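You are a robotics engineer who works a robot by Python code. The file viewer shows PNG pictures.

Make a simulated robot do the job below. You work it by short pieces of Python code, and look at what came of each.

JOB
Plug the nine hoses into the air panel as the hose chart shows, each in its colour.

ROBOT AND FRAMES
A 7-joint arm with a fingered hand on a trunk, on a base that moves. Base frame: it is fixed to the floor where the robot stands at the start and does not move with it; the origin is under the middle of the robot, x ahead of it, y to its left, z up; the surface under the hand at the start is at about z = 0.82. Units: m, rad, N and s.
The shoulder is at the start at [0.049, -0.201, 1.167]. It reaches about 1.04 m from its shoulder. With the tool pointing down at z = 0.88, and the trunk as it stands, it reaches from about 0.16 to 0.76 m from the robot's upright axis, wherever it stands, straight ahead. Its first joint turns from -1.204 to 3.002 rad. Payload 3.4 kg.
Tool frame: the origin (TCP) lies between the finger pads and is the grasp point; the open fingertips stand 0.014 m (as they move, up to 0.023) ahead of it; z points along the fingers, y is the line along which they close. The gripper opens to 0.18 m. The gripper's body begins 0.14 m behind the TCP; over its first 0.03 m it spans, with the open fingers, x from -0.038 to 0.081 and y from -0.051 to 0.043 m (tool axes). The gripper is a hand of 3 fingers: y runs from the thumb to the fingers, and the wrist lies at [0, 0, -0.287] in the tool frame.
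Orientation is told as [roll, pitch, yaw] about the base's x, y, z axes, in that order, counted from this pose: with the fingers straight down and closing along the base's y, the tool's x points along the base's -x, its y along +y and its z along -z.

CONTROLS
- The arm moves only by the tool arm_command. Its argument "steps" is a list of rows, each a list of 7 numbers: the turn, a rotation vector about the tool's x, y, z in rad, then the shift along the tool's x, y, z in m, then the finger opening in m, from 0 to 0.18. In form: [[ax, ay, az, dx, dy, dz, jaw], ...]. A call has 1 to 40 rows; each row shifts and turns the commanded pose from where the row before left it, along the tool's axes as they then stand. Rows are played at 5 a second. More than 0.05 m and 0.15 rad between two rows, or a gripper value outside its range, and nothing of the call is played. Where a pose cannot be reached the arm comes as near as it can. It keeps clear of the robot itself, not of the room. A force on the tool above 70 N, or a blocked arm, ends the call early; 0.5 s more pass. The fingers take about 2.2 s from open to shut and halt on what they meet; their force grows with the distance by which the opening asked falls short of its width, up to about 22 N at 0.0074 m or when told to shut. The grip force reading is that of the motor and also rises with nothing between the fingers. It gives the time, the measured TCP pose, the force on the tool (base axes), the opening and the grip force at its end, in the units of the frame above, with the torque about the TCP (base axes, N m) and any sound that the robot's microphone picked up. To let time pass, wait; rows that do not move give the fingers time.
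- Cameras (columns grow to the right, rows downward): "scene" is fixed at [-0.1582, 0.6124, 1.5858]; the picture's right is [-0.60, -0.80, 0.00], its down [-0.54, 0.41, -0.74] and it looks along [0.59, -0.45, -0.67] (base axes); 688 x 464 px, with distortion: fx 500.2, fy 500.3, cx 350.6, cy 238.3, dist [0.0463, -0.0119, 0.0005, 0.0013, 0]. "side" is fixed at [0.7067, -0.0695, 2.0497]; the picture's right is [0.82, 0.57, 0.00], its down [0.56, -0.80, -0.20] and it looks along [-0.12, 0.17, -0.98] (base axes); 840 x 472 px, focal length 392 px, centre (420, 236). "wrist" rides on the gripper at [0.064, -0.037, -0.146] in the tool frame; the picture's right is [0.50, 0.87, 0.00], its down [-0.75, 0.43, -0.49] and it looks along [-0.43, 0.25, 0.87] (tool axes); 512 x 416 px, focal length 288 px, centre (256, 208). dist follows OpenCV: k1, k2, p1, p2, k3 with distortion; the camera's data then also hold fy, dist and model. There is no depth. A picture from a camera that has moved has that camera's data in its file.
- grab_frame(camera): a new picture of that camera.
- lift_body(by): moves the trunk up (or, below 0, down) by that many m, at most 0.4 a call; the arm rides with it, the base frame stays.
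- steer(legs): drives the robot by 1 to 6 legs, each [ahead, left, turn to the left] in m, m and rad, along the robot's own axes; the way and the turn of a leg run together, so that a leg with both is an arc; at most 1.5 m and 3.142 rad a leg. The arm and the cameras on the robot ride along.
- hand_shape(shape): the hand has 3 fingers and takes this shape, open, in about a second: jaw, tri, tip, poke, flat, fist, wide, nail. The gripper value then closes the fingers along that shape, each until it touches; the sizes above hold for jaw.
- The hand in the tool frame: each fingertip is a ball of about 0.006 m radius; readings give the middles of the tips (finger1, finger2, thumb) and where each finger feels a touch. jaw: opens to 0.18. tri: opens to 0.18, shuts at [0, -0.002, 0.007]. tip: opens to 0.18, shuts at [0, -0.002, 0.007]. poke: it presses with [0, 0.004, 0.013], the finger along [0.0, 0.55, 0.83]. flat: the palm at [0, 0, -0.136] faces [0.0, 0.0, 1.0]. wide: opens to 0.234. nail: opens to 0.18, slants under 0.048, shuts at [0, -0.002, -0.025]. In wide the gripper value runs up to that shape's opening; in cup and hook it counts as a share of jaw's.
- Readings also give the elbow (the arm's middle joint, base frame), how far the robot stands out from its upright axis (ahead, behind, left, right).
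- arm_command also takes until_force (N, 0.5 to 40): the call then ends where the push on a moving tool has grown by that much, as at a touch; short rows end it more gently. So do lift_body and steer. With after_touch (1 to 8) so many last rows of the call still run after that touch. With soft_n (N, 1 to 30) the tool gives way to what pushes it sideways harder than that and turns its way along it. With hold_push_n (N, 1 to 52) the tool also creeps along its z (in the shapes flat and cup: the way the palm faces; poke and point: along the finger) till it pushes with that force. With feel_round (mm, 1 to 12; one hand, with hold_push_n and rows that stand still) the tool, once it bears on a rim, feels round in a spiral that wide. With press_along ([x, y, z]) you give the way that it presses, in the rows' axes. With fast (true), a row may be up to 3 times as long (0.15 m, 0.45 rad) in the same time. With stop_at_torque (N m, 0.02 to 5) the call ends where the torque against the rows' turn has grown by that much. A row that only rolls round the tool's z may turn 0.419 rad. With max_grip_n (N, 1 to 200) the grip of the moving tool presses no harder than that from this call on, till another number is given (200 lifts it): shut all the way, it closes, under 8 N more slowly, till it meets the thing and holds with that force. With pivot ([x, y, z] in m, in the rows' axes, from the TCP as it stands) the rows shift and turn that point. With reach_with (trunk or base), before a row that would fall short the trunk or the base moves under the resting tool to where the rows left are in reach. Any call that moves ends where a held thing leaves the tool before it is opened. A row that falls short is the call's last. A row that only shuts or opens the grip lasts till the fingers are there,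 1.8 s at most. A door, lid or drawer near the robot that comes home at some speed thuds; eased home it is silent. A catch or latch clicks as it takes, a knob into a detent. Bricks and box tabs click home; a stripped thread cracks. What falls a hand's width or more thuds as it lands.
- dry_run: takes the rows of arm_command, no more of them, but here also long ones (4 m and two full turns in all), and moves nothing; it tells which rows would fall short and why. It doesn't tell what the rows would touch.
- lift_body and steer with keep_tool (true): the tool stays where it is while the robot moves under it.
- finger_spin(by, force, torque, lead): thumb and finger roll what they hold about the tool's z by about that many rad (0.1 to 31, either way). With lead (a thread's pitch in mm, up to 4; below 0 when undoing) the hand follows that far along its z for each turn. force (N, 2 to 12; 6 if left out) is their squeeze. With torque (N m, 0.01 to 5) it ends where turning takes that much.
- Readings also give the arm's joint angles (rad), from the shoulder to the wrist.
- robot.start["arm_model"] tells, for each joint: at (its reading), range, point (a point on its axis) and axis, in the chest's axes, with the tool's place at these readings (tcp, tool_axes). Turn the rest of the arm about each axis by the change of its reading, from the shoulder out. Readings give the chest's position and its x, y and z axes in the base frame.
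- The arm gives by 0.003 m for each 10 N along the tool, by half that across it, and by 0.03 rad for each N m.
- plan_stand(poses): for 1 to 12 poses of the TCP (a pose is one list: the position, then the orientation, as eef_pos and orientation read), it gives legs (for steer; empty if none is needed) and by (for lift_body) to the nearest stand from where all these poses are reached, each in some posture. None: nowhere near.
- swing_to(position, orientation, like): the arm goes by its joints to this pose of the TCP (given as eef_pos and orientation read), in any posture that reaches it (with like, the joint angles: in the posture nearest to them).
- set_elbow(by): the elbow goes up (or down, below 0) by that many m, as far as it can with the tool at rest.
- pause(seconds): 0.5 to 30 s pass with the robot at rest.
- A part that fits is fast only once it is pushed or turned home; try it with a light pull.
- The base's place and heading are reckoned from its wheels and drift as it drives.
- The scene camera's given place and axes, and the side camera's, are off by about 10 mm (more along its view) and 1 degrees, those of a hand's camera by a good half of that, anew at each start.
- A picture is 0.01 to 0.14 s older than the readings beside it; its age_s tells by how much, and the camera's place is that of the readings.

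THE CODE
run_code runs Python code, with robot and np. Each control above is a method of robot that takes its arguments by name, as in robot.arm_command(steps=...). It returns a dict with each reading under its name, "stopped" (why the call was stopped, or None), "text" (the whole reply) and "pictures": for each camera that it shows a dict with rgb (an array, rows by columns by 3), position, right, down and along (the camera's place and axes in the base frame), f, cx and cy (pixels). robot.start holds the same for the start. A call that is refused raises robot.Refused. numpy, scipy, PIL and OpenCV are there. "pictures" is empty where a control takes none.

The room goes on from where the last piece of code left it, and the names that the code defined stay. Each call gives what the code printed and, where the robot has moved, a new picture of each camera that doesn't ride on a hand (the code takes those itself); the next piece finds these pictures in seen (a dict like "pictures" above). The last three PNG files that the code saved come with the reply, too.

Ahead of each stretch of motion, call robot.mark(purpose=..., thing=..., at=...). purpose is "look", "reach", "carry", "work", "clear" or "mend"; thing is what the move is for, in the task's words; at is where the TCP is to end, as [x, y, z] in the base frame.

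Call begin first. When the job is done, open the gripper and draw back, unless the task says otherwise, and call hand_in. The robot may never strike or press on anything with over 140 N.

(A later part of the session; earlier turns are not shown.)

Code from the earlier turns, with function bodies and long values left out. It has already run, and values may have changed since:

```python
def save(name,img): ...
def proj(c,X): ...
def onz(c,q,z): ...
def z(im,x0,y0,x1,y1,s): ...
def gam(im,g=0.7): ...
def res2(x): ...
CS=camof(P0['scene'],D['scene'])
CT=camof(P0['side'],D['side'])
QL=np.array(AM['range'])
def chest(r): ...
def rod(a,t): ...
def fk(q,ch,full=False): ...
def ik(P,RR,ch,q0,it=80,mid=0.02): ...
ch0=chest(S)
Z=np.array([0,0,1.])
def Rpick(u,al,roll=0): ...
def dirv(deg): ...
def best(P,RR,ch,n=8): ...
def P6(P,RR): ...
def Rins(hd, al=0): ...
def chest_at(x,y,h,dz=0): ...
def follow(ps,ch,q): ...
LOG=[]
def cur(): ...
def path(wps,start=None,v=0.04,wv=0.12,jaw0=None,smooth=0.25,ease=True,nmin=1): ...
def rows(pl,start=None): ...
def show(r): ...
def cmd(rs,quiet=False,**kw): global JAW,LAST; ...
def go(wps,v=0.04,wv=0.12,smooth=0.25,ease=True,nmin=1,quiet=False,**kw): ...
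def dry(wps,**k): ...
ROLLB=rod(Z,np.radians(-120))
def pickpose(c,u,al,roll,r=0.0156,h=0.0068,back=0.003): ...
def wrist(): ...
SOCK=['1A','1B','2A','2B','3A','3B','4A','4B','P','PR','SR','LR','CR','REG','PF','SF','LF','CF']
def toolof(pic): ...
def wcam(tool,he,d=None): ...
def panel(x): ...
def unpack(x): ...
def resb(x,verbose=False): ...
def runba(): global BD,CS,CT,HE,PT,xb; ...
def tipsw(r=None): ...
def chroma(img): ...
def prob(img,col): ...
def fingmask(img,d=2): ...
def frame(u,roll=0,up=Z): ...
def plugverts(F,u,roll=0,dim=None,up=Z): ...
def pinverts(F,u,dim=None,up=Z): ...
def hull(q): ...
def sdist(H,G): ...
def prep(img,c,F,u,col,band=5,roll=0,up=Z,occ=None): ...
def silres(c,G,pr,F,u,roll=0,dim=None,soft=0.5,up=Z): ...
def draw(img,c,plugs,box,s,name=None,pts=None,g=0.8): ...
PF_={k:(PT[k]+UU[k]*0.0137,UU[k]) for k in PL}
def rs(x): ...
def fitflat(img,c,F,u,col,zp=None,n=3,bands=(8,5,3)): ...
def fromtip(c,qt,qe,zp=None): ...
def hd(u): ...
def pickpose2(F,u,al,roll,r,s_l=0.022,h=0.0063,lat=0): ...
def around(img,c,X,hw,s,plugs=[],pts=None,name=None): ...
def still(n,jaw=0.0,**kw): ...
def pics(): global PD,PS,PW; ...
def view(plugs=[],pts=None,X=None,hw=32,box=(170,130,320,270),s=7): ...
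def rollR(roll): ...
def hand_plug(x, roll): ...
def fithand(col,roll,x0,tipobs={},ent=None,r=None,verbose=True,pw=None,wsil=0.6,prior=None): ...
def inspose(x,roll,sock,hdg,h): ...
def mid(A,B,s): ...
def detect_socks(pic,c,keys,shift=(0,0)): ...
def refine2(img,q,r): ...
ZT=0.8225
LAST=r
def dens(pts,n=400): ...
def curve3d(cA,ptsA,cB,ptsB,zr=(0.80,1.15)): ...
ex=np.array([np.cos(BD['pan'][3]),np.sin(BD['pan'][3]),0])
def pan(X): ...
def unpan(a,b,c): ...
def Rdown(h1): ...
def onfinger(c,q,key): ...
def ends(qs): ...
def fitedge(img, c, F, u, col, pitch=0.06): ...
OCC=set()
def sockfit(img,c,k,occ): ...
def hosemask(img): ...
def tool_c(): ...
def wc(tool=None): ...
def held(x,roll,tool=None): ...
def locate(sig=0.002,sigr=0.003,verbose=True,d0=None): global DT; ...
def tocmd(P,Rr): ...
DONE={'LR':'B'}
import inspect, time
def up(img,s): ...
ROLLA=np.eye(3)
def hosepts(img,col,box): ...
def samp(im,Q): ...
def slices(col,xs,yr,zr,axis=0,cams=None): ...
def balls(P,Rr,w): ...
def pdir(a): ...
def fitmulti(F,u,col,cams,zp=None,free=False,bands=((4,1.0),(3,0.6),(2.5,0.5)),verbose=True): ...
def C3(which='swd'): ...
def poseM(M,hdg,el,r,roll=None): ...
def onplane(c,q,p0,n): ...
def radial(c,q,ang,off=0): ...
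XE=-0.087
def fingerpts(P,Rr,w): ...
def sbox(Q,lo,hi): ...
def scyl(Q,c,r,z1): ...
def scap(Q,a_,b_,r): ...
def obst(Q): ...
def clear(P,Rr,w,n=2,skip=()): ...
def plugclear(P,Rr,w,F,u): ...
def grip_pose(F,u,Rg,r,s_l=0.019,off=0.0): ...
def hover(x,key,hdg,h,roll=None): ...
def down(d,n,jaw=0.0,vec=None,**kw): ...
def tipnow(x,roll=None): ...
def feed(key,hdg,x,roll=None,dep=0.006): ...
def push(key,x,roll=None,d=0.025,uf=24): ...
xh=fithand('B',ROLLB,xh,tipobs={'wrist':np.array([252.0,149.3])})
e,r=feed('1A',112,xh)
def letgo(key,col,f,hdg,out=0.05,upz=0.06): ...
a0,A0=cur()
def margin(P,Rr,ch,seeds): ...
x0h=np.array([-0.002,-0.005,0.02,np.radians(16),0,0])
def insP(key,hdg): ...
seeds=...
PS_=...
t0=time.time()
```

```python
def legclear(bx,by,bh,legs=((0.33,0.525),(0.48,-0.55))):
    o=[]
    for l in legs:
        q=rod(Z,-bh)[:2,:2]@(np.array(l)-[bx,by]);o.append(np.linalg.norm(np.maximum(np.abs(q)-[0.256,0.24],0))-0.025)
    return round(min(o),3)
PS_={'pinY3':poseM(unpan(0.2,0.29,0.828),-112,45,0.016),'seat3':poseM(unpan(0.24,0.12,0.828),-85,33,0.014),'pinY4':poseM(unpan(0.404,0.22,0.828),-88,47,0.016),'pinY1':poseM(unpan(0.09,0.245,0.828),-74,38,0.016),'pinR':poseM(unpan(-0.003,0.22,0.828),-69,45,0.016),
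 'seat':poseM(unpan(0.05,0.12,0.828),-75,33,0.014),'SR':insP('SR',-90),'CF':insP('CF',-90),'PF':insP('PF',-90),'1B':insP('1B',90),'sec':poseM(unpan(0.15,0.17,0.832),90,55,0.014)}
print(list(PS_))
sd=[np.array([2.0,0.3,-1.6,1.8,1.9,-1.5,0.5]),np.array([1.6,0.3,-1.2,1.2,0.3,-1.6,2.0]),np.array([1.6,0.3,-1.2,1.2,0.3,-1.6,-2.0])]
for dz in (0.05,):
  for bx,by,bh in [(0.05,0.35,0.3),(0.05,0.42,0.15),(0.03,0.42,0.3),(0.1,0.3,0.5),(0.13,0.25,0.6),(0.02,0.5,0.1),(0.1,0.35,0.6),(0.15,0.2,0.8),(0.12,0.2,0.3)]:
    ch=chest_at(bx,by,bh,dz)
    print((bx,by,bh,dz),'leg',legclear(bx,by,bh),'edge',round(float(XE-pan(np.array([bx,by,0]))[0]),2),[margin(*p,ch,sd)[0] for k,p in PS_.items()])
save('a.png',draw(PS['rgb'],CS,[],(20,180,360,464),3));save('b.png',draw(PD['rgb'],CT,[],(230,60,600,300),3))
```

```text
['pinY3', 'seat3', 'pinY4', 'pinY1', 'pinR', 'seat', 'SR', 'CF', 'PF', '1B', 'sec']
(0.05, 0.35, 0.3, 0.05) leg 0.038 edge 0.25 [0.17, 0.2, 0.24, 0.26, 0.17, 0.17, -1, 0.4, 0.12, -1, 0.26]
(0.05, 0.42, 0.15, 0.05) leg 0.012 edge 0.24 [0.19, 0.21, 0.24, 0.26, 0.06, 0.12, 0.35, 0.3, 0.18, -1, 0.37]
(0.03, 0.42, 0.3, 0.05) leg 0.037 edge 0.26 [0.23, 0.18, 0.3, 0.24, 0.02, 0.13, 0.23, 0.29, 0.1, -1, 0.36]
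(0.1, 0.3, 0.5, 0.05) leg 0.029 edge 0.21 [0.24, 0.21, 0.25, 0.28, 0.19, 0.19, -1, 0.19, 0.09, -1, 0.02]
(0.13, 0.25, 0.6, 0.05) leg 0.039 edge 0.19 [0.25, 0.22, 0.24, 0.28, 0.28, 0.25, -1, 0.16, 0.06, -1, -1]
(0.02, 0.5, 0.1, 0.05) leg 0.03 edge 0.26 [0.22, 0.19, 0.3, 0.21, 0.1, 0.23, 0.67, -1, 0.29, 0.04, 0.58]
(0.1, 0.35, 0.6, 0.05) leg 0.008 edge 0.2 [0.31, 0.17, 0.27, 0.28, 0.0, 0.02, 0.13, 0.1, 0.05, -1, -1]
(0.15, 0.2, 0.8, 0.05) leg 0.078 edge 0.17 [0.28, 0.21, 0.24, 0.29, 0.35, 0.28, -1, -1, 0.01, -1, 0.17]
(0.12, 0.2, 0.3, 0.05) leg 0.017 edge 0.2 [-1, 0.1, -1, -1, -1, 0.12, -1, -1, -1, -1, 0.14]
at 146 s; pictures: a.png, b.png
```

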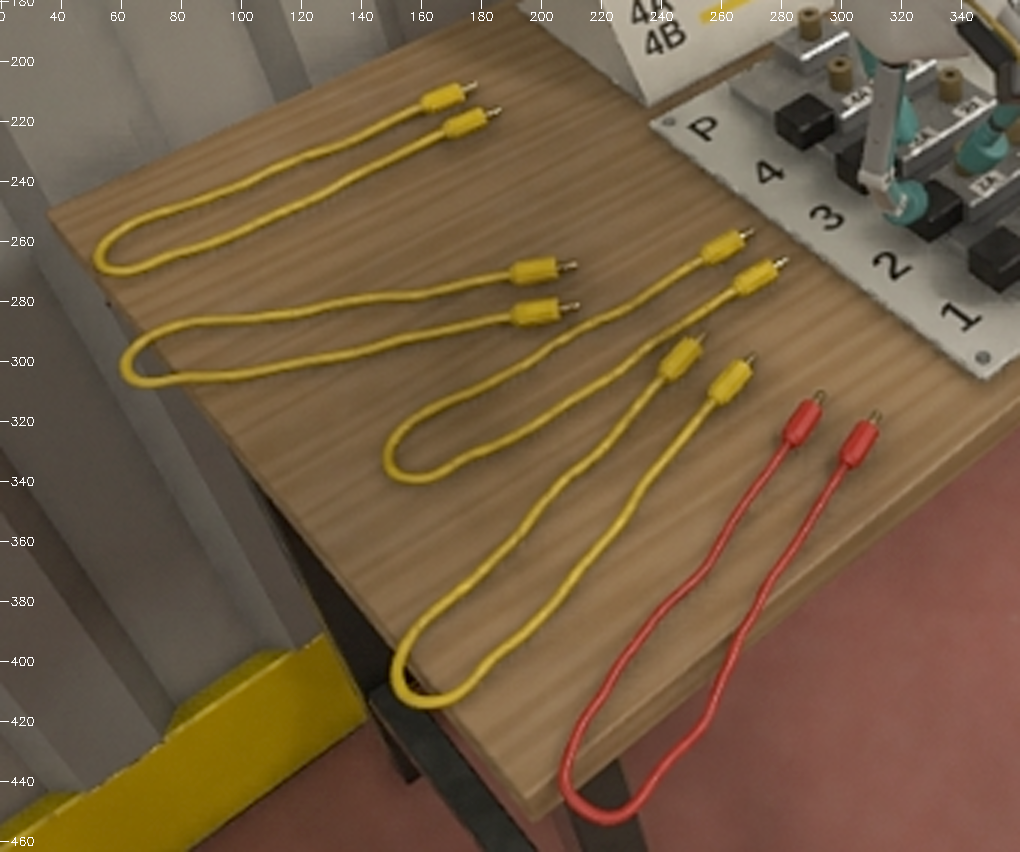

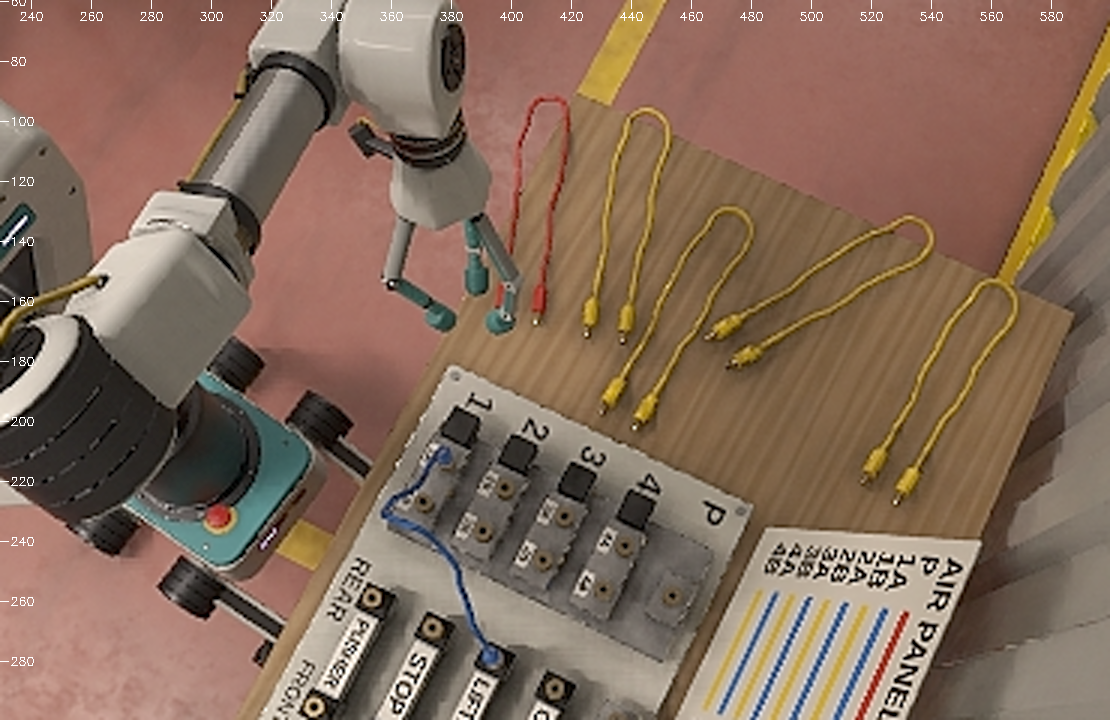

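```python
for q in [(352,215),(345,209),(322,278),(318,279),(308,181),(336,199),(292,257),(262,235)]:
    print(q,onz(CT,q,0.06).round(3))
for q in [(215,463),(205,437),(140,418)]: print('scene',q,[onz(CS,q,z).round(3) for z in (0.79,0.5,0.2,0.0)])
print(robot.start['text'][:1500])
save('a.png',np.hstack([draw(PD['rgb'],CT,[],(230,160,370,300),5),draw(PS['rgb'],CS,[],(390,324,530,464),5)]))
```

```text
(352, 215) [0.12  0.173 0.06 ]
(345, 209) [0.07  0.179 0.06 ]
(322, 278) [ 0.191 -0.178  0.06 ]
(318, 279) [ 0.178 -0.194  0.06 ]
(308, 181) [-0.186  0.191  0.06 ]
(336, 199) [-0.002  0.196  0.06 ]
(292, 257) [-0.001 -0.18   0.06 ]
(262, 235) [-0.2   -0.177  0.06 ]
scene (215, 463) [array([0.247, 0.563, 0.79 ]), array([0.394, 0.544, 0.5  ]), array([0.546, 0.525, 0.2  ]), array([0.647, 0.512, 0.   ])]
scene (205, 437) [array([0.295, 0.558, 0.79 ]), array([0.46 , 0.537, 0.5  ]), array([0.63 , 0.516, 0.2  ]), array([0.743, 0.501, 0.   ])]
scene (140, 418) [array([0.391, 0.63 , 0.79 ]), array([0.59 , 0.635, 0.5  ]), array([0.797, 0.641, 0.2  ]), array([0.934, 0.644, 0.   ])]
clock: 0.0
eef_pos: [0.3494, 0.0966, 1.1659]
orientation: [0.001, 0.0, 0.0]
contact_force: [0.0, 0.0, 0.2]
wrist_torque: [0.02, -0.03, -0.03]
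gripper_width: 0.18
grasp_force: 0.0
shape: jaw
fingertips: [[0.0826, 0.0486, 0.0072], [-0.0831, 0.049, 0.0075], [0.0003, -0.0957, 0.0064]]
joint angles: [1.97, 0.138, -0.991, 1.981, 2.136, -1.977, 0.482]
elbow: [0.4111, -0.226, 1.299]
trunk travel left (down, up): [-0.275, 0.267]
robot x, y, heading: [0.0011, 0.001, 0.001]
stands out: [0.496, 0.256, 0.237, 0.308]
chest position: [0.0331, -0.0011, 1.1692]
chest axes: [[0.9951, 0.0002, -0.099], [0.0, 1.0, 0.0019], [0.099, -0.0019, 0.9951]]
at 146 s; pictures: a.png
```

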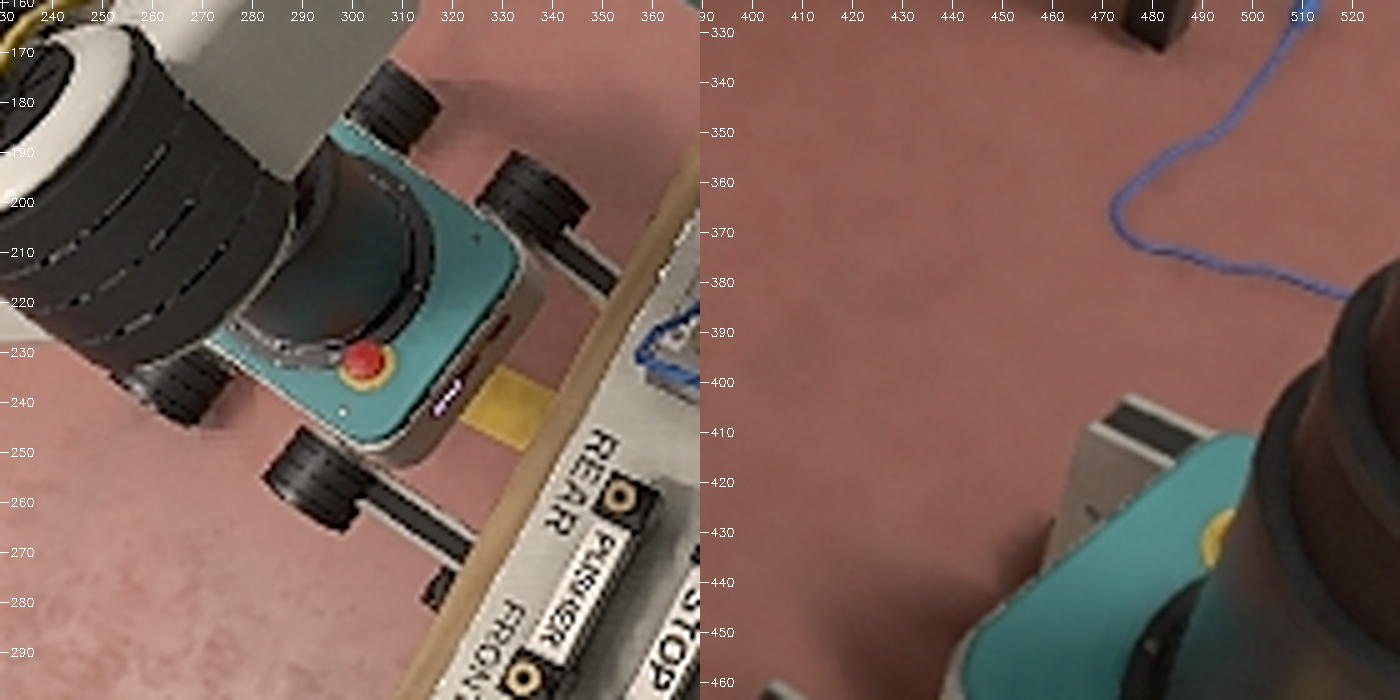

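```python
def steer_to(x,y,h,**kw):
    global LAST
    bx,by,bh=LAST['robot x, y, heading'];th=h-bh
    d=rod(Z,-bh-th/2)[:2,:2]@np.array([x-bx,y-by])/np.sinc(th/2/np.pi)
    r=robot.steer(legs=[[float(d[0]),float(d[1]),float(th)]],**kw);LAST=r;LOG.append(r);show(r);print('base',r['robot x, y, heading']);return r
print([k for k in LAST.keys()])
robot.mark(purpose='reach',thing='yellow hose for 4B - STOP REAR',at=[0.62,0.42,0.85])
steer_to(0.02,0.42,0.22)
pics()
```

```text
['stopped', 'text', 'clock', 'eef_pos', 'orientation', 'contact_force', 'wrist_torque', 'gripper_width', 'grasp_force', 'shape', 'fingertips', 'joint angles', 'elbow', "joints allow a turn about the tool's z of", 'trunk travel left (down, up)', 'robot x, y, heading', 'stands out', 'chest position', 'chest axes', 'pictures']
t 148.6 p [0.3386, 0.7413, 1.0053] o [-0.039, -0.293, -0.299] F [0.4, 0.0, -0.3] T [-0.02, -0.02, 0.0] w 0.034 g 0.1 stop None
  q [2.314, -0.286, -1.663, 1.751, 1.995, -1.475, 0.897] tips [[0.0207, 0.0127, 0.0063], [-0.0197, 0.012, 0.0072], [0.0002, -0.0238, 0.007]]
base [0.0146, 0.4207, 0.226]
at 149 s; pictures: scene, side
```

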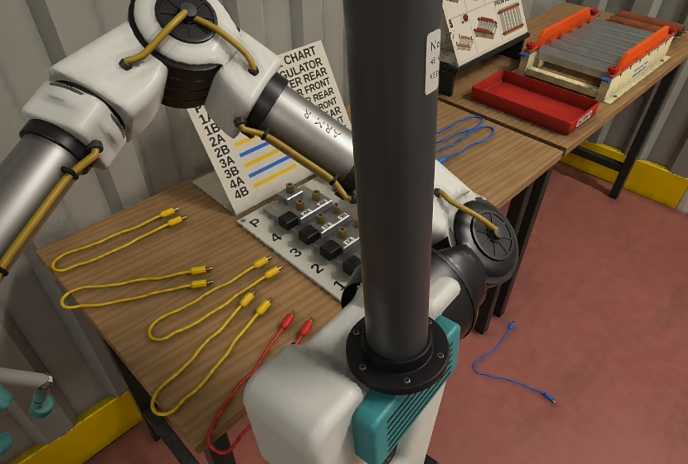

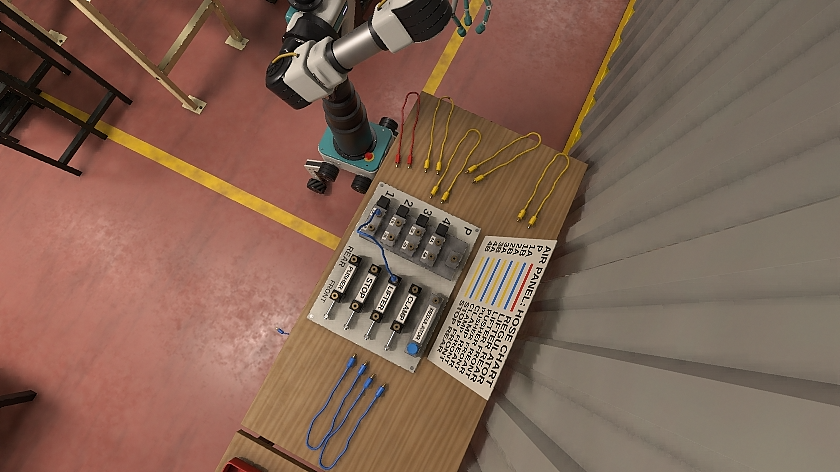

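```python
for k in ['Y1a','Y1b','Y2a','Y2b','Y3a','Y3b','Y4a','Y4b','Ra','Rb']:
    print(k,end=' ');PF_[k]=fitmulti(*PF_[k][:2],k[0],C3('sd'))
pl=[PF_[k] for k in ['Y1a','Y1b','Y2a','Y2b','Y3a','Y3b','Y4a','Y4b','Ra','Rb']]
save('a.png',draw(PS['rgb'],CS,pl,(150,200,330,350),6))
save('b.png',np.hstack([(np.dstack([prob(PS['rgb'],'Y'),prob(PS['rgb'],'R'),prob(PS['rgb'],'B')])*255).astype(np.uint8)[:,:400],(np.dstack([prob(PD['rgb'],'Y'),prob(PD['rgb'],'R'),prob(PD['rgb'],'B')])*255).astype(np.uint8)[:464,280:620]]))
F,u=PF_['Y3b'];h0=hd(u)-hd(ex)
for el_,dh in ((35,0),(35,8),(40,0),(45,0)):
    P1,R1=poseM(F-u*0.019+Z*0.004,h0+dh,el_,0.02,ROLLA)
    print(el_,dh,follow([cur(),(P1+Z*0.05,R1),(P1,R1)],chest(LAST),LAST['joint angles'])[-1])
    dry([(P1+Z*0.06,R1,0.028),(P1,R1,0.028)])
```

```text
Y1a F [0.0595 0.2166 0.8302] hdg(panel) -75.2 pitch 0.0 rms [('s', 140, 0.25), ('d', 83, 0.29)]
Y1b F [0.0988 0.2265 0.8302] hdg(panel) -74.3 pitch 0.0 rms [('s', 139, 0.28), ('d', 80, 0.27)]
Y2a F [0.1181 0.1453 0.8302] hdg(panel) -90.6 pitch 0.0 rms [('s', 134, 0.25), ('d', 84, 0.31)]
Y2b F [0.1573 0.1432 0.8302] hdg(panel) -91.6 pitch 0.0 rms [('s', 128, 0.23), ('d', 87, 0.34)]
Y3a F [0.1886 0.2702 0.8302] hdg(panel) -125.9 pitch 0.0 rms [('s', 148, 0.32), ('d', 87, 0.31)]
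Y3b F [0.2231 0.2499 0.8302] hdg(panel) -124.0 pitch 0.0 rms [('s', 137, 0.3), ('d', 83, 0.29)]
Y4a F [0.403  0.1962 0.8302] hdg(panel) -99.5 pitch 0.0 rms [('s', 127, 0.33), ('d', 86, 0.3)]
Y4b F [0.4429 0.1932 0.8302] hdg(panel) -97.3 pitch 0.0 rms [('s', 124, 0.29), ('d', 86, 0.31)]
Ra F [-0.0354  0.1922  0.8302] hdg(panel) -69.1 pitch 0.0 rms [('s', 141, 0.12), ('d', 82, 0.21)]
Rb F [0.0022 0.2062 0.8302] hdg(panel) -68.9 pitch 0.0 rms [('s', 133, 0.13), ('d', 82, 0.2)]
35 0 (array([ 1.66, -0.2 , -2.31,  0.66,  2.02, -2.01, -0.18]), np.float64(0.029), np.float64(0.0), array([0.45, 0.42, 1.14]))
15 every row is in reach
fingertips at the last pose, as now bent (base frame): [[0.6, 0.431, 0.833], [0.636, 0.414, 0.833], [0.609, 0.404, 0.861]]
35 8 (array([ 1.71, -0.14, -2.26,  0.9 ,  1.95, -2.01, -0.15]), np.float64(0.007), np.float64(0.0), array([0.46, 0.4 , 1.16]))
15 every row is in reach
fingertips at the last pose, as now bent (base frame): [[0.599, 0.428, 0.833], [0.637, 0.416, 0.833], [0.612, 0.403, 0.862]]
40 0 (array([ 1.72, -0.08, -2.18,  0.89,  1.98, -2.01, -0.05]), np.float64(0.002), np.float64(0.0), array([0.47, 0.38, 1.16]))
15 every row is in reach
fingertips at the last pose, as now bent (base frame): [[0.6, 0.431, 0.833], [0.636, 0.414, 0.833], [0.608, 0.402, 0.86]]
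45 0 (array([ 1.78,  0.  , -2.17,  1.04,  2.01, -1.92,  0.01]), np.float64(0.0), np.float64(0.09), array([0.48, 0.35, 1.19]))
15 every row is in reach
fingertips at the last pose, as now bent (base frame): [[0.6, 0.431, 0.833], [0.636, 0.414, 0.833], [0.607, 0.4, 0.858]]
at 149 s; pictures: scene, side, a.png, b.png
```

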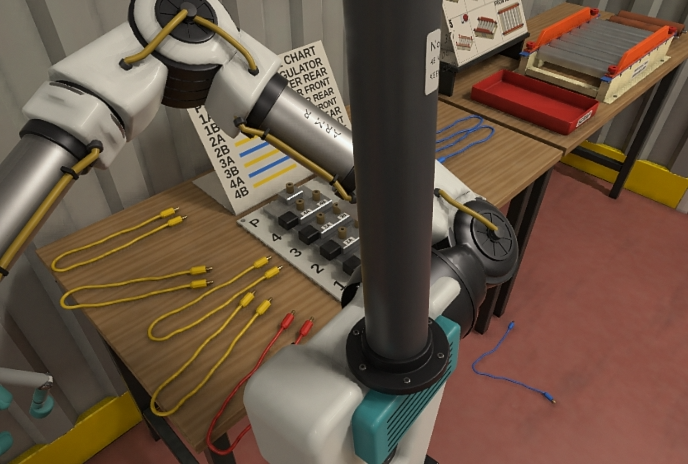

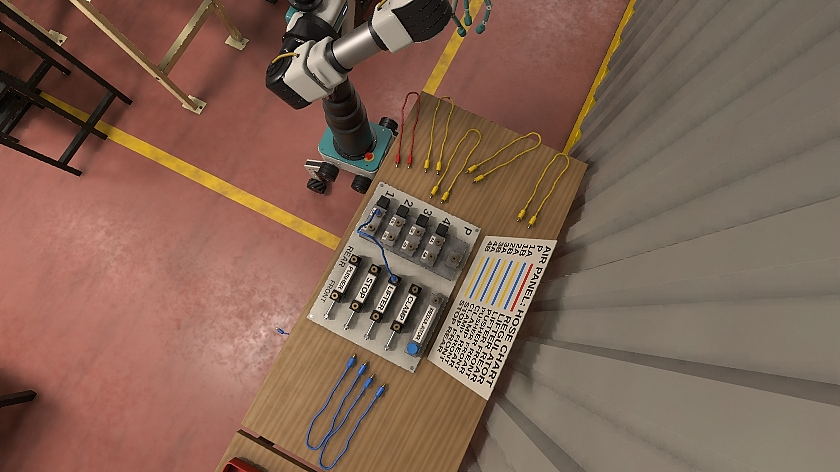

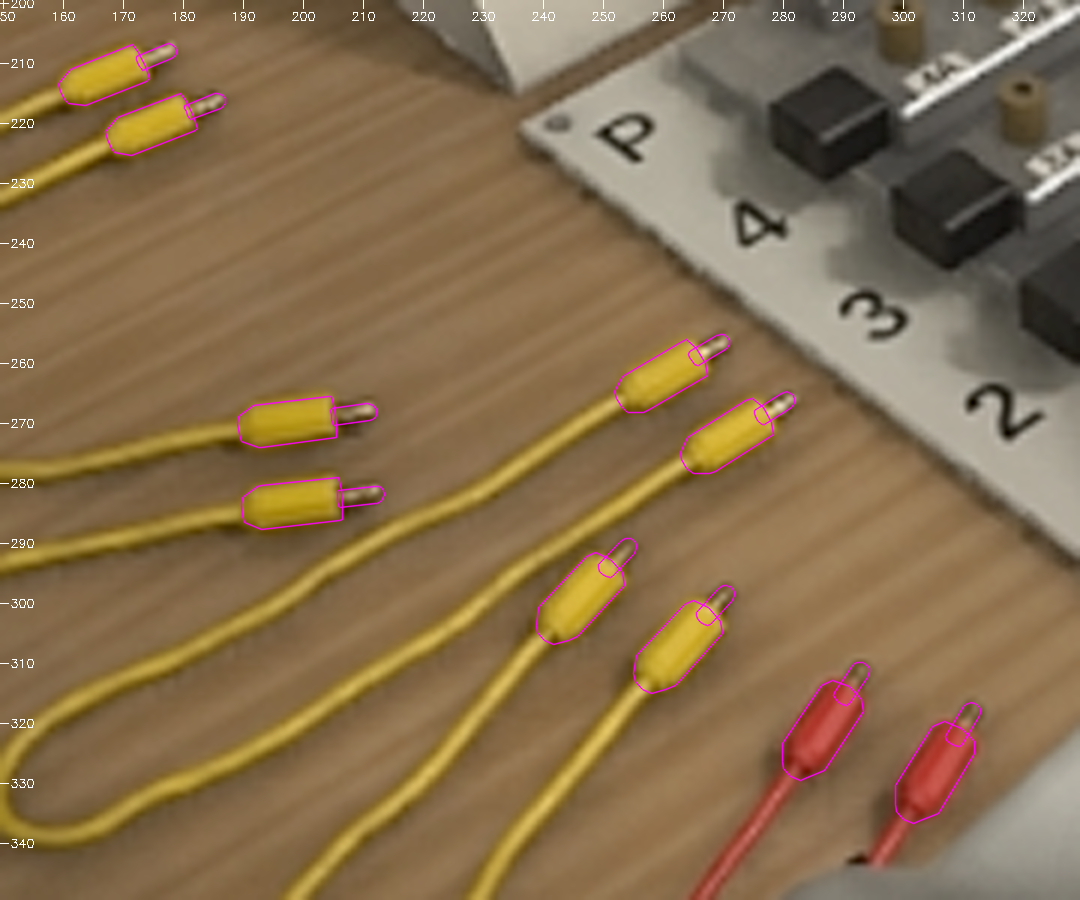

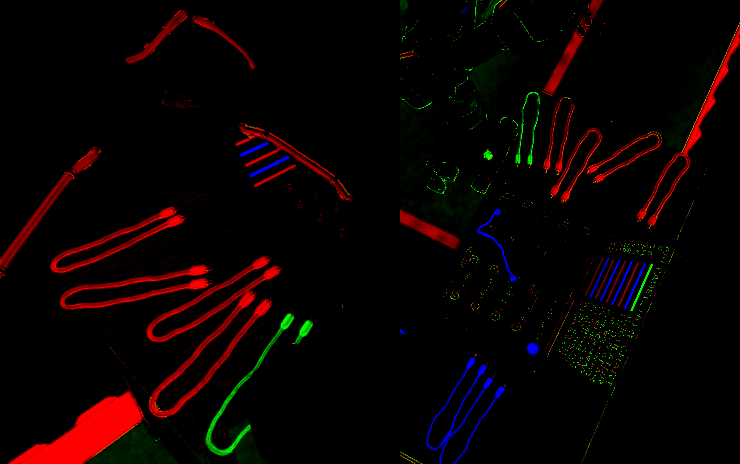

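```python
F,u=PF_['Y3b'];h0=hd(u)-hd(ex)
P1,R1=poseM(F-u*0.019+Z*0.004,h0+4,35,0.02,ROLLA)
robot.mark(purpose='reach',thing='plug of the yellow hose for 4B - STOP REAR',at=[float(x) for x in P1])
w=[(P1+Z*0.075-u*0.03,mid(cur()[1],R1,0.9),0.03),(P1+Z*0.022,R1,0.028)]
go(w,v=0.035,wv=0.1)
pics();DT=np.zeros(6)
locate(sig=0.006,sigr=0.008)
print(LAST['chest position'],LAST['robot x, y, heading'])
r_,g_,b_,s_=chroma(PW['rgb'])
for nm,X in (('plug',F-u*0.012+Z*0.005),('plugA',PF_['Y3a'][0]-u*0.012),('table',F+u*0.04)):
    q=proj(wc(),X).round().astype(int);print(nm,q,PW['rgb'][q[1],q[0]],r_[q[1],q[0]].round(2),g_[q[1],q[0]].round(2),b_[q[1],q[0]].round(2))
draw(PW['rgb'],wc(),pl,(0,0,512,416),2,'a.png',[PT[k] for k in SOCK])
save('b.png',(np.clip(np.dstack([(g_-b_)/0.45]*3),0,1)*255).astype(np.uint8))
```

```text
t 152.3 p [0.6191, 0.4208, 0.8682] o [-0.959, -0.003, -0.374] F [0.3, 0.0, -0.9] T [-0.01, 0.0, -0.01] w 0.0281 g 0.2 stop None
  q [1.789, -0.19, -2.393, 0.857, 2.129, -2.009, -0.161] tips [[0.0177, 0.0104, 0.0065], [-0.0178, 0.0096, 0.0068], [-0.0002, -0.0213, 0.0081]]
  > joints allow a turn about the tool's z of: [3.142, -2.793]
  rows 16 err mm [ 2.8 -1.7 -0.2] rot [-0.    -0.003  0.003]
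no sockets
[0.0514, 0.4258, 1.163] [0.0147, 0.4204, 0.226]
plug [281 181] [201 169 111] 0.41 0.34 0.23
plugA [324 129] [211 162  62] 0.47 0.36 0.14
table [250 136] [152 112  75] 0.43 0.32 0.21
at 152 s; pictures: scene, side, a.png, b.png
```

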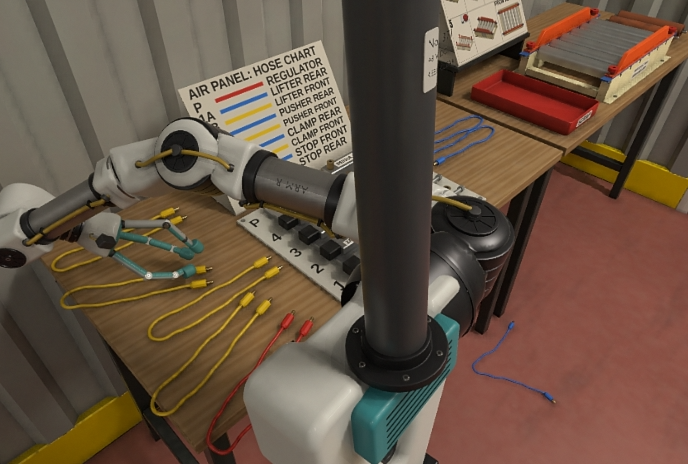

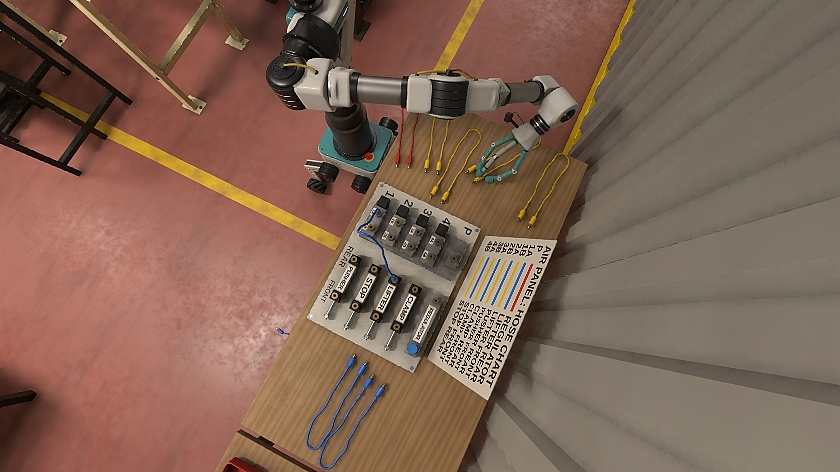

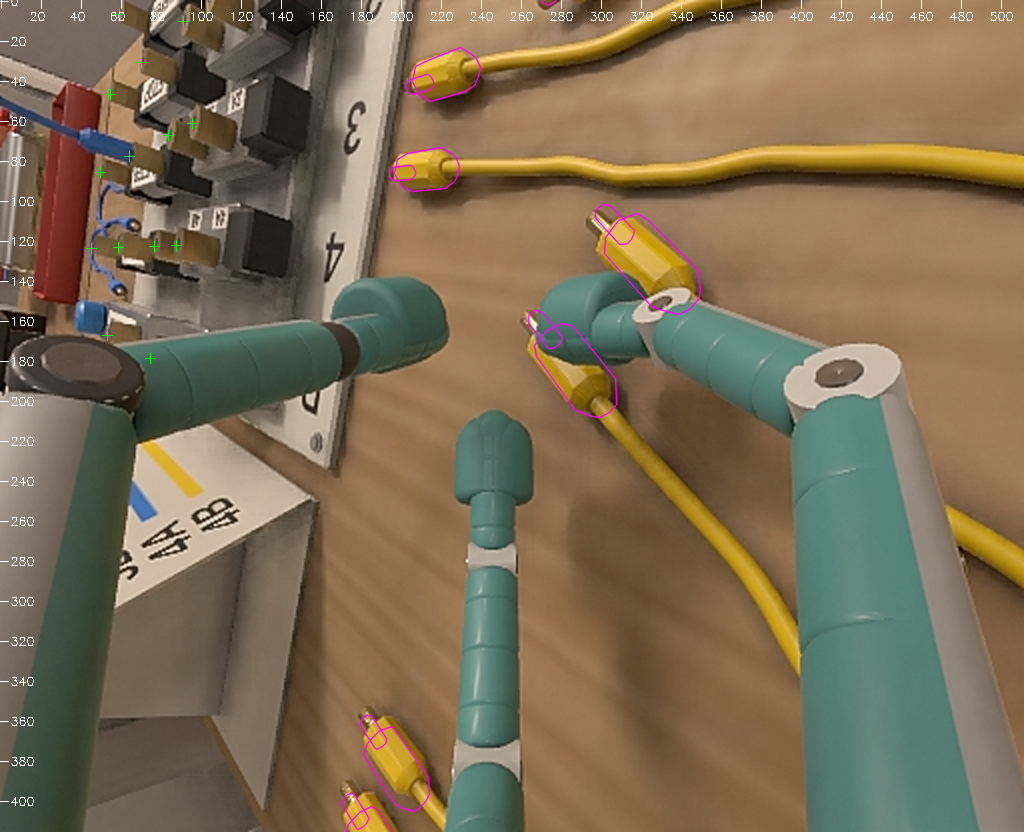

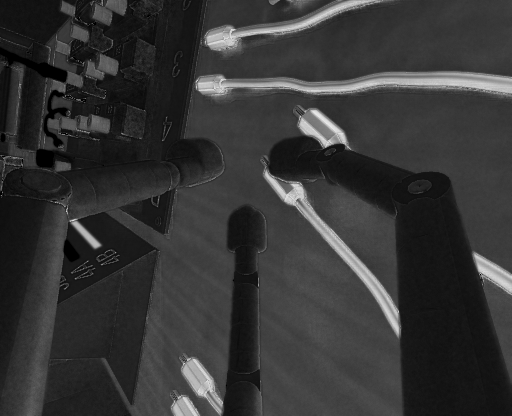

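```python
def prob(img,col):
    r,g,b,s=chroma(img)
    if col=='B': x=np.minimum(((b-r)-0.02)/0.36+0.5,((b-g)-0.08)/0.16+0.5)
    if col=='Y': x=((g-b)-0.215)/0.14+0.5;x=np.where(r<0.33,0,x)
    if col=='R': x=((r-g)-0.32)/0.3+0.5
    return np.clip(x,0,1)
for k in ['Y2a','Y2b','Y3a','Y4a','Y3b']:
    F,u=fitmulti(*PF_[k],'Y',C3('w'));print('   d',k,(pan(F)-pan(PF_[k][0])).round(4))
h0=hd(u)-hd(ex)
view([(F,u)],X=F,hw=30,box=(220,100,370,240),s=5)
print(pan(tipsw()).round(4))
P1,R1=poseM(F-u*0.019+Z*(0.0095+ZT-F[2]),h0+3,36,0.0195,ROLLA)
P2,R2=poseM(F-u*0.019+Z*(0.0035+ZT-F[2]),h0+3,36,0.0160,ROLLA)
EXTRA={'Y3a':(PF_['Y3a'][0],PF_['Y3a'][0]-PF_['Y3a'][1]*0.024,0.0075),'Y3ah':(PF_['Y3a'][0]-PF_['Y3a'][1]*0.03,PF_['Y3a'][0]-PF_['Y3a'][1]*0.09-Z*0.004,0.003)}
print(clear(P1,R1,0.027,3),clear(P2,R2,0.02,3),plugclear(P2,R2,0.02,F,u))
```

```text
F [0.1179 0.1455 0.8302] hdg(panel) -95.9 pitch 0.0 rms [('w', 582, 0.21)]
   d Y2a [-0.0002  0.0002  0.    ]
F [0.157  0.143  0.8302] hdg(panel) -95.9 pitch 0.0 rms [('w', 556, 0.22)]
   d Y2b [-0.0003 -0.0001  0.    ]
F [0.1891 0.2668 0.8302] hdg(panel) -121.3 pitch -0.0 rms [('w', 777, 0.29)]
   d Y3a [ 0.0005 -0.0034 -0.    ]
F [0.3988 0.1941 0.8302] hdg(panel) -96.8 pitch 0.0 rms [('w', 723, 0.17)]
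   d Y4a [-0.0042 -0.0021  0.    ]
F [0.2231 0.2468 0.8302] hdg(panel) -121.5 pitch 0.0 rms [('w', 527, 0.16)]
   d Y3b [ 0.     -0.0031  0.    ]
[[0.2213 0.2729 0.8559]
 [0.2518 0.2546 0.8565]
 [0.2271 0.2471 0.881 ]]
[(-0.4, 'Y3ah', 'f1', 6), (1.0, 'Y3a', 'f1', 4), (3.5, 'table', 'f1', 0)] [(-4.8, 'Y3ah', 'f1', 7), (-2.5, 'table', 'f1', 0), (2.3, 'Y3a', 'f1', 4)] [1.  1.  1.7]
at 152 s; pictures: a.png, b.png
```

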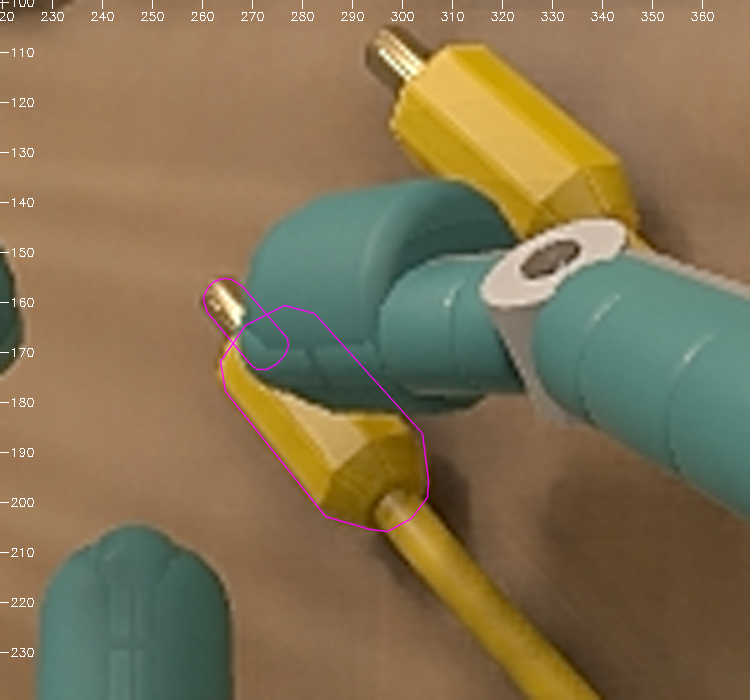

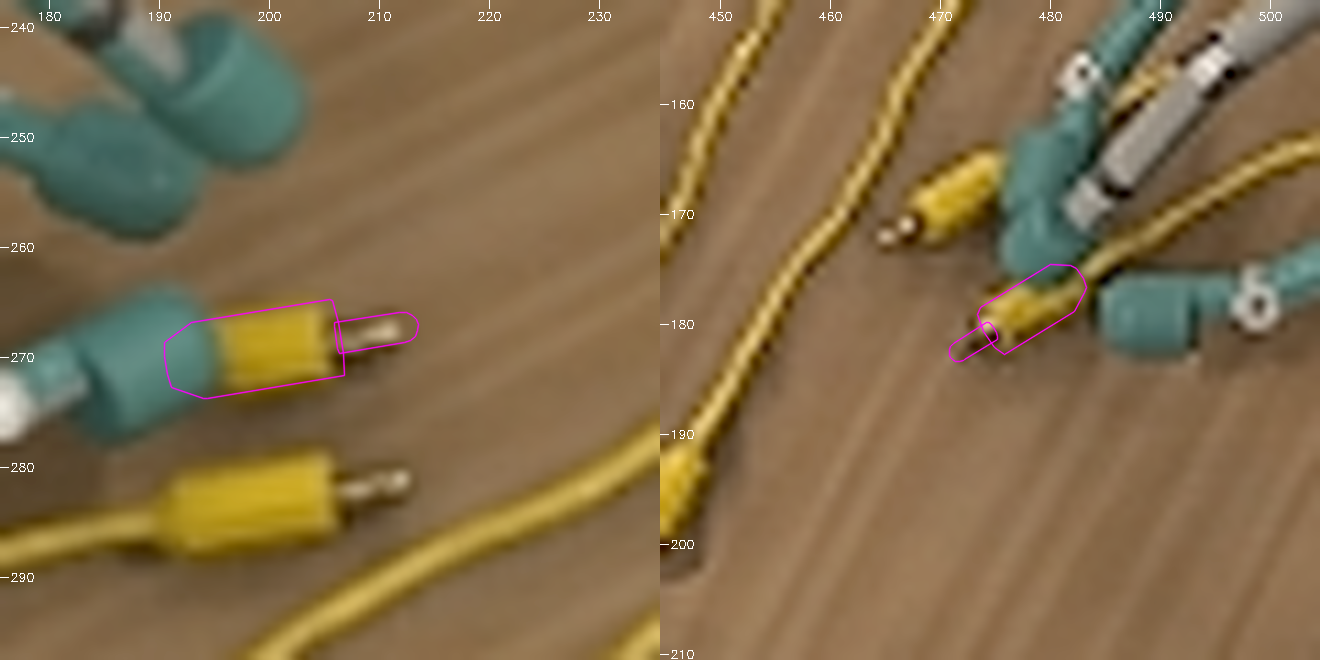

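```python
PF_['Y3b']=(F,u)
P1,R1=poseM(F-u*0.019+Z*(0.0095+ZT-F[2]),h0+1,36,0.0195,ROLLA)
P2,R2=poseM(F-u*0.019+Z*(0.003+ZT-F[2]),h0+1,36,0.0160,ROLLA)
go([(P1,R1,0.027)],v=0.012,max_grip_n=4)
print(pan(tipsw()).round(4))
def seat(F,u,r=None):
    tp=tipsw(r);n=-Z-u*(-Z@u);n/=np.linalg.norm(n)
    print('  s',((F-tp)@u*1000).round(1),'d',((tp-F)@n*1000).round(1),'lat',((tp-F)@np.cross(n,u)*1000).round(1))
seat(F,u)
pics();F,u=fitmulti(F,u,'Y',C3('w'));seat(F,u)
view([(F,u)],X=F,hw=30,box=(180,110,330,250),s=5)
```

```text
t 154.5 p [0.6143, 0.4206, 0.8448] o [-0.942, -0.001, -0.393] F [-0.7, 0.5, 1.0] T [-0.01, -0.04, 0.01] w 0.0264 g 0.0 stop None
  q [1.752, -0.166, -2.351, 0.867, 2.093, -1.991, -0.117] tips [[0.0177, 0.0104, 0.0065], [-0.017, 0.0101, 0.0071], [-0.0004, -0.02, 0.0086]]
  > joints allow a turn about the tool's z of: [3.142, -2.793]
  rows 5 err mm [-1.6  0.9  0.8] rot [ 0.    -0.001 -0.007]
[[0.2168 0.2739 0.8325]
 [0.2462 0.2555 0.8325]
 [0.2222 0.2478 0.8559]]
  s [19.8 19.4  0.4] d [ -2.3  -2.3 -25.7] lat [ 19.5 -15.2   1.3]
F [0.2229 0.2476 0.8302] hdg(panel) -120.8 pitch 0.0 rms [('w', 894, 0.22)]
  s [19.4 18.7 -0.2] d [ -2.3  -2.3 -25.7] lat [ 18.7 -16.    0.7]
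at 154 s; pictures: scene, side, a.png, b.png
```

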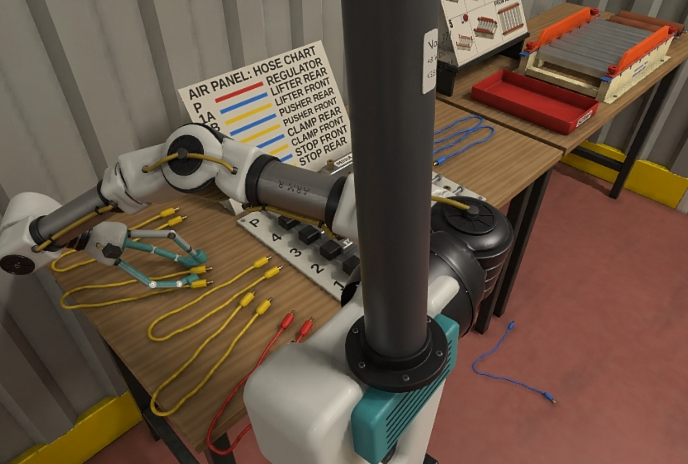

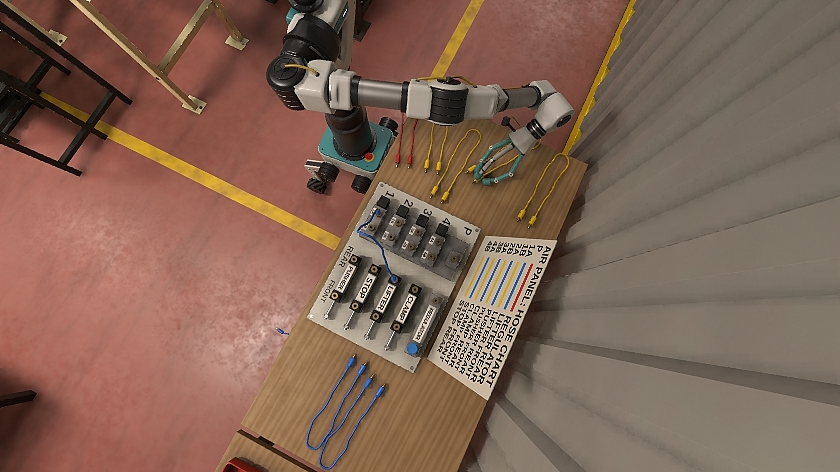

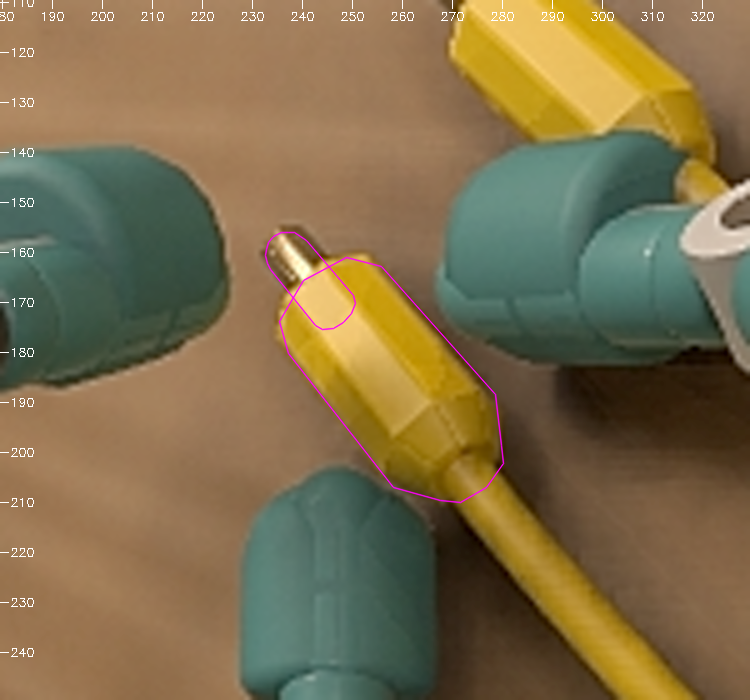

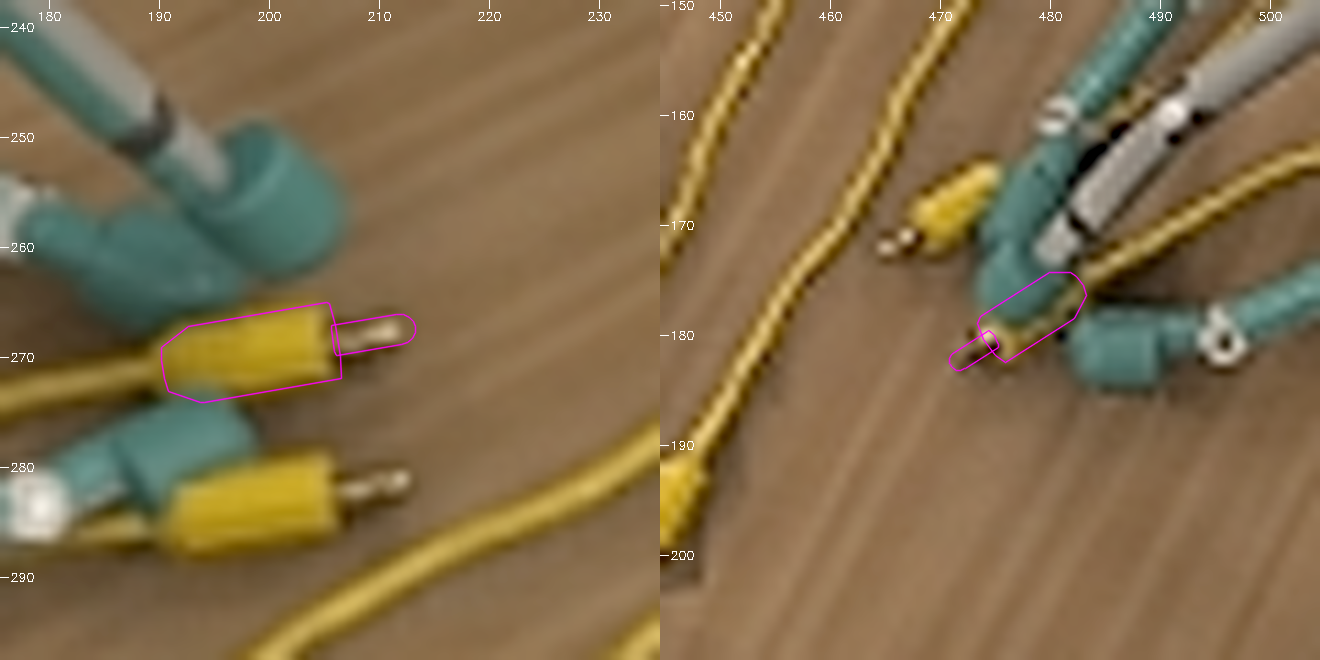

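```python
P2,R2=poseM(F-u*0.020+Z*(0.002+ZT-F[2]),h0+1,36,0.0155,ROLLA)
go([(P2,R2,0.0215)],v=0.005,nmin=3,ease=False,max_grip_n=4)
seat(F,u)
still(2,0.012)
seat(F,u)
a0,A0=cur()
robot.mark(purpose='carry',thing='yellow hose plug to STOP REAR',at=[float(x) for x in PT['SR']+Z*0.03])
go([(a0+Z*0.014+u*0.008,A0,0.012)],v=0.008,nmin=3,ease=False)
pics()
xh=fithand('Y',ROLLA,np.array([0,-0.006,0.019,np.radians(33),0,0]))
Fh,uh_,_,_=held(xh,ROLLA);seat(Fh,uh_)
view([held(xh,ROLLA)],hw=30,box=(180,110,330,250),s=5)
```

```text
t 155.6 p [0.6163, 0.424, 0.8373] o [-0.941, -0.001, -0.384] F [0.2, 0.8, 5.2] T [0.1, 0.08, 0.03] w 0.0213 g 0.2 stop None
  q [1.726, -0.178, -2.349, 0.833, 2.072, -1.991, -0.136] tips [[0.0145, 0.0052, 0.0071], [-0.0148, 0.0069, 0.0061], [-0.0001, -0.0182, 0.0082]]
  > touch: [[0.0282, 0.0094, -0.0013], [-0.0223, 0.0148, 0.0075], -]
  > joints allow a turn about the tool's z of: [3.142, -2.793]
  rows 3 err mm [0.1 1.4 2.4] rot [ 0.001 -0.001  0.002]
  s [19.6 21.7  5.1] d [  1.3   2.1 -17. ] lat [ 14.9 -14.3   0.3]
t 156.8 p [0.6167, 0.4219, 0.8346] o [-0.941, 0.001, -0.384] F [-0.1, 2.2, 4.4] T [0.1, 0.05, 0.0] w 0.0153 g 3.5 stop None
  q [1.724, -0.176, -2.347, 0.833, 2.072, -1.991, -0.136] tips [[0.0132, 0.0029, 0.0069], [-0.0122, 0.0059, 0.0073], [0.0, -0.0113, 0.0058]]
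  > mean force: [0.07, 0.98, 4.46]
  > touch: [[0.0089, 0.0031, 0.0058], [-0.0072, 0.0066, 0.0071], [-0.0008, -0.0074, 0.0093]]
  > joints allow a turn about the tool's z of: [3.142, -2.793]
  s [16.7 18.3  9.3] d [  2.    4.7 -10.1] lat [ 12.5 -12.9  -0.8]
t 157.8 p [0.6126, 0.4145, 0.8489] o [-0.942, 0.002, -0.383] F [0.3, 0.5, 0.2] T [-0.01, 0.0, -0.01] w 0.0139 g 4.0 stop None
  q [1.744, -0.148, -2.34, 0.895, 2.075, -1.983, -0.112] tips [[0.0121, 0.0045, 0.007], [-0.0122, 0.005, 0.0065], [-0.0003, -0.0096, 0.006]]
  > touch: [[0.0077, 0.0033, 0.0064], [-0.0075, 0.0059, 0.007], [0.0003, -0.0045, 0.0093]]
  > joints allow a turn about the tool's z of: [3.142, -2.793]
  rows 3 err mm [-1.1 -0.   0.3] rot [-0.001  0.001  0.001]
x mm [ 0.6 -7.6 22.7] al,yaw,spin [38.4  1.3 13.3] tip [  0.9 -16.9  34.5] sil 0.18 304 tipres [] [] d [12.  12.3 12. ] stations [19.6 20.8 11.9]
  s [19.6 20.8 11.9] d [ -0.3  -0.2 -12. ] lat [ 12.  -12.3  -0.6]
at 158 s; pictures: scene, side, a.png, b.png
```

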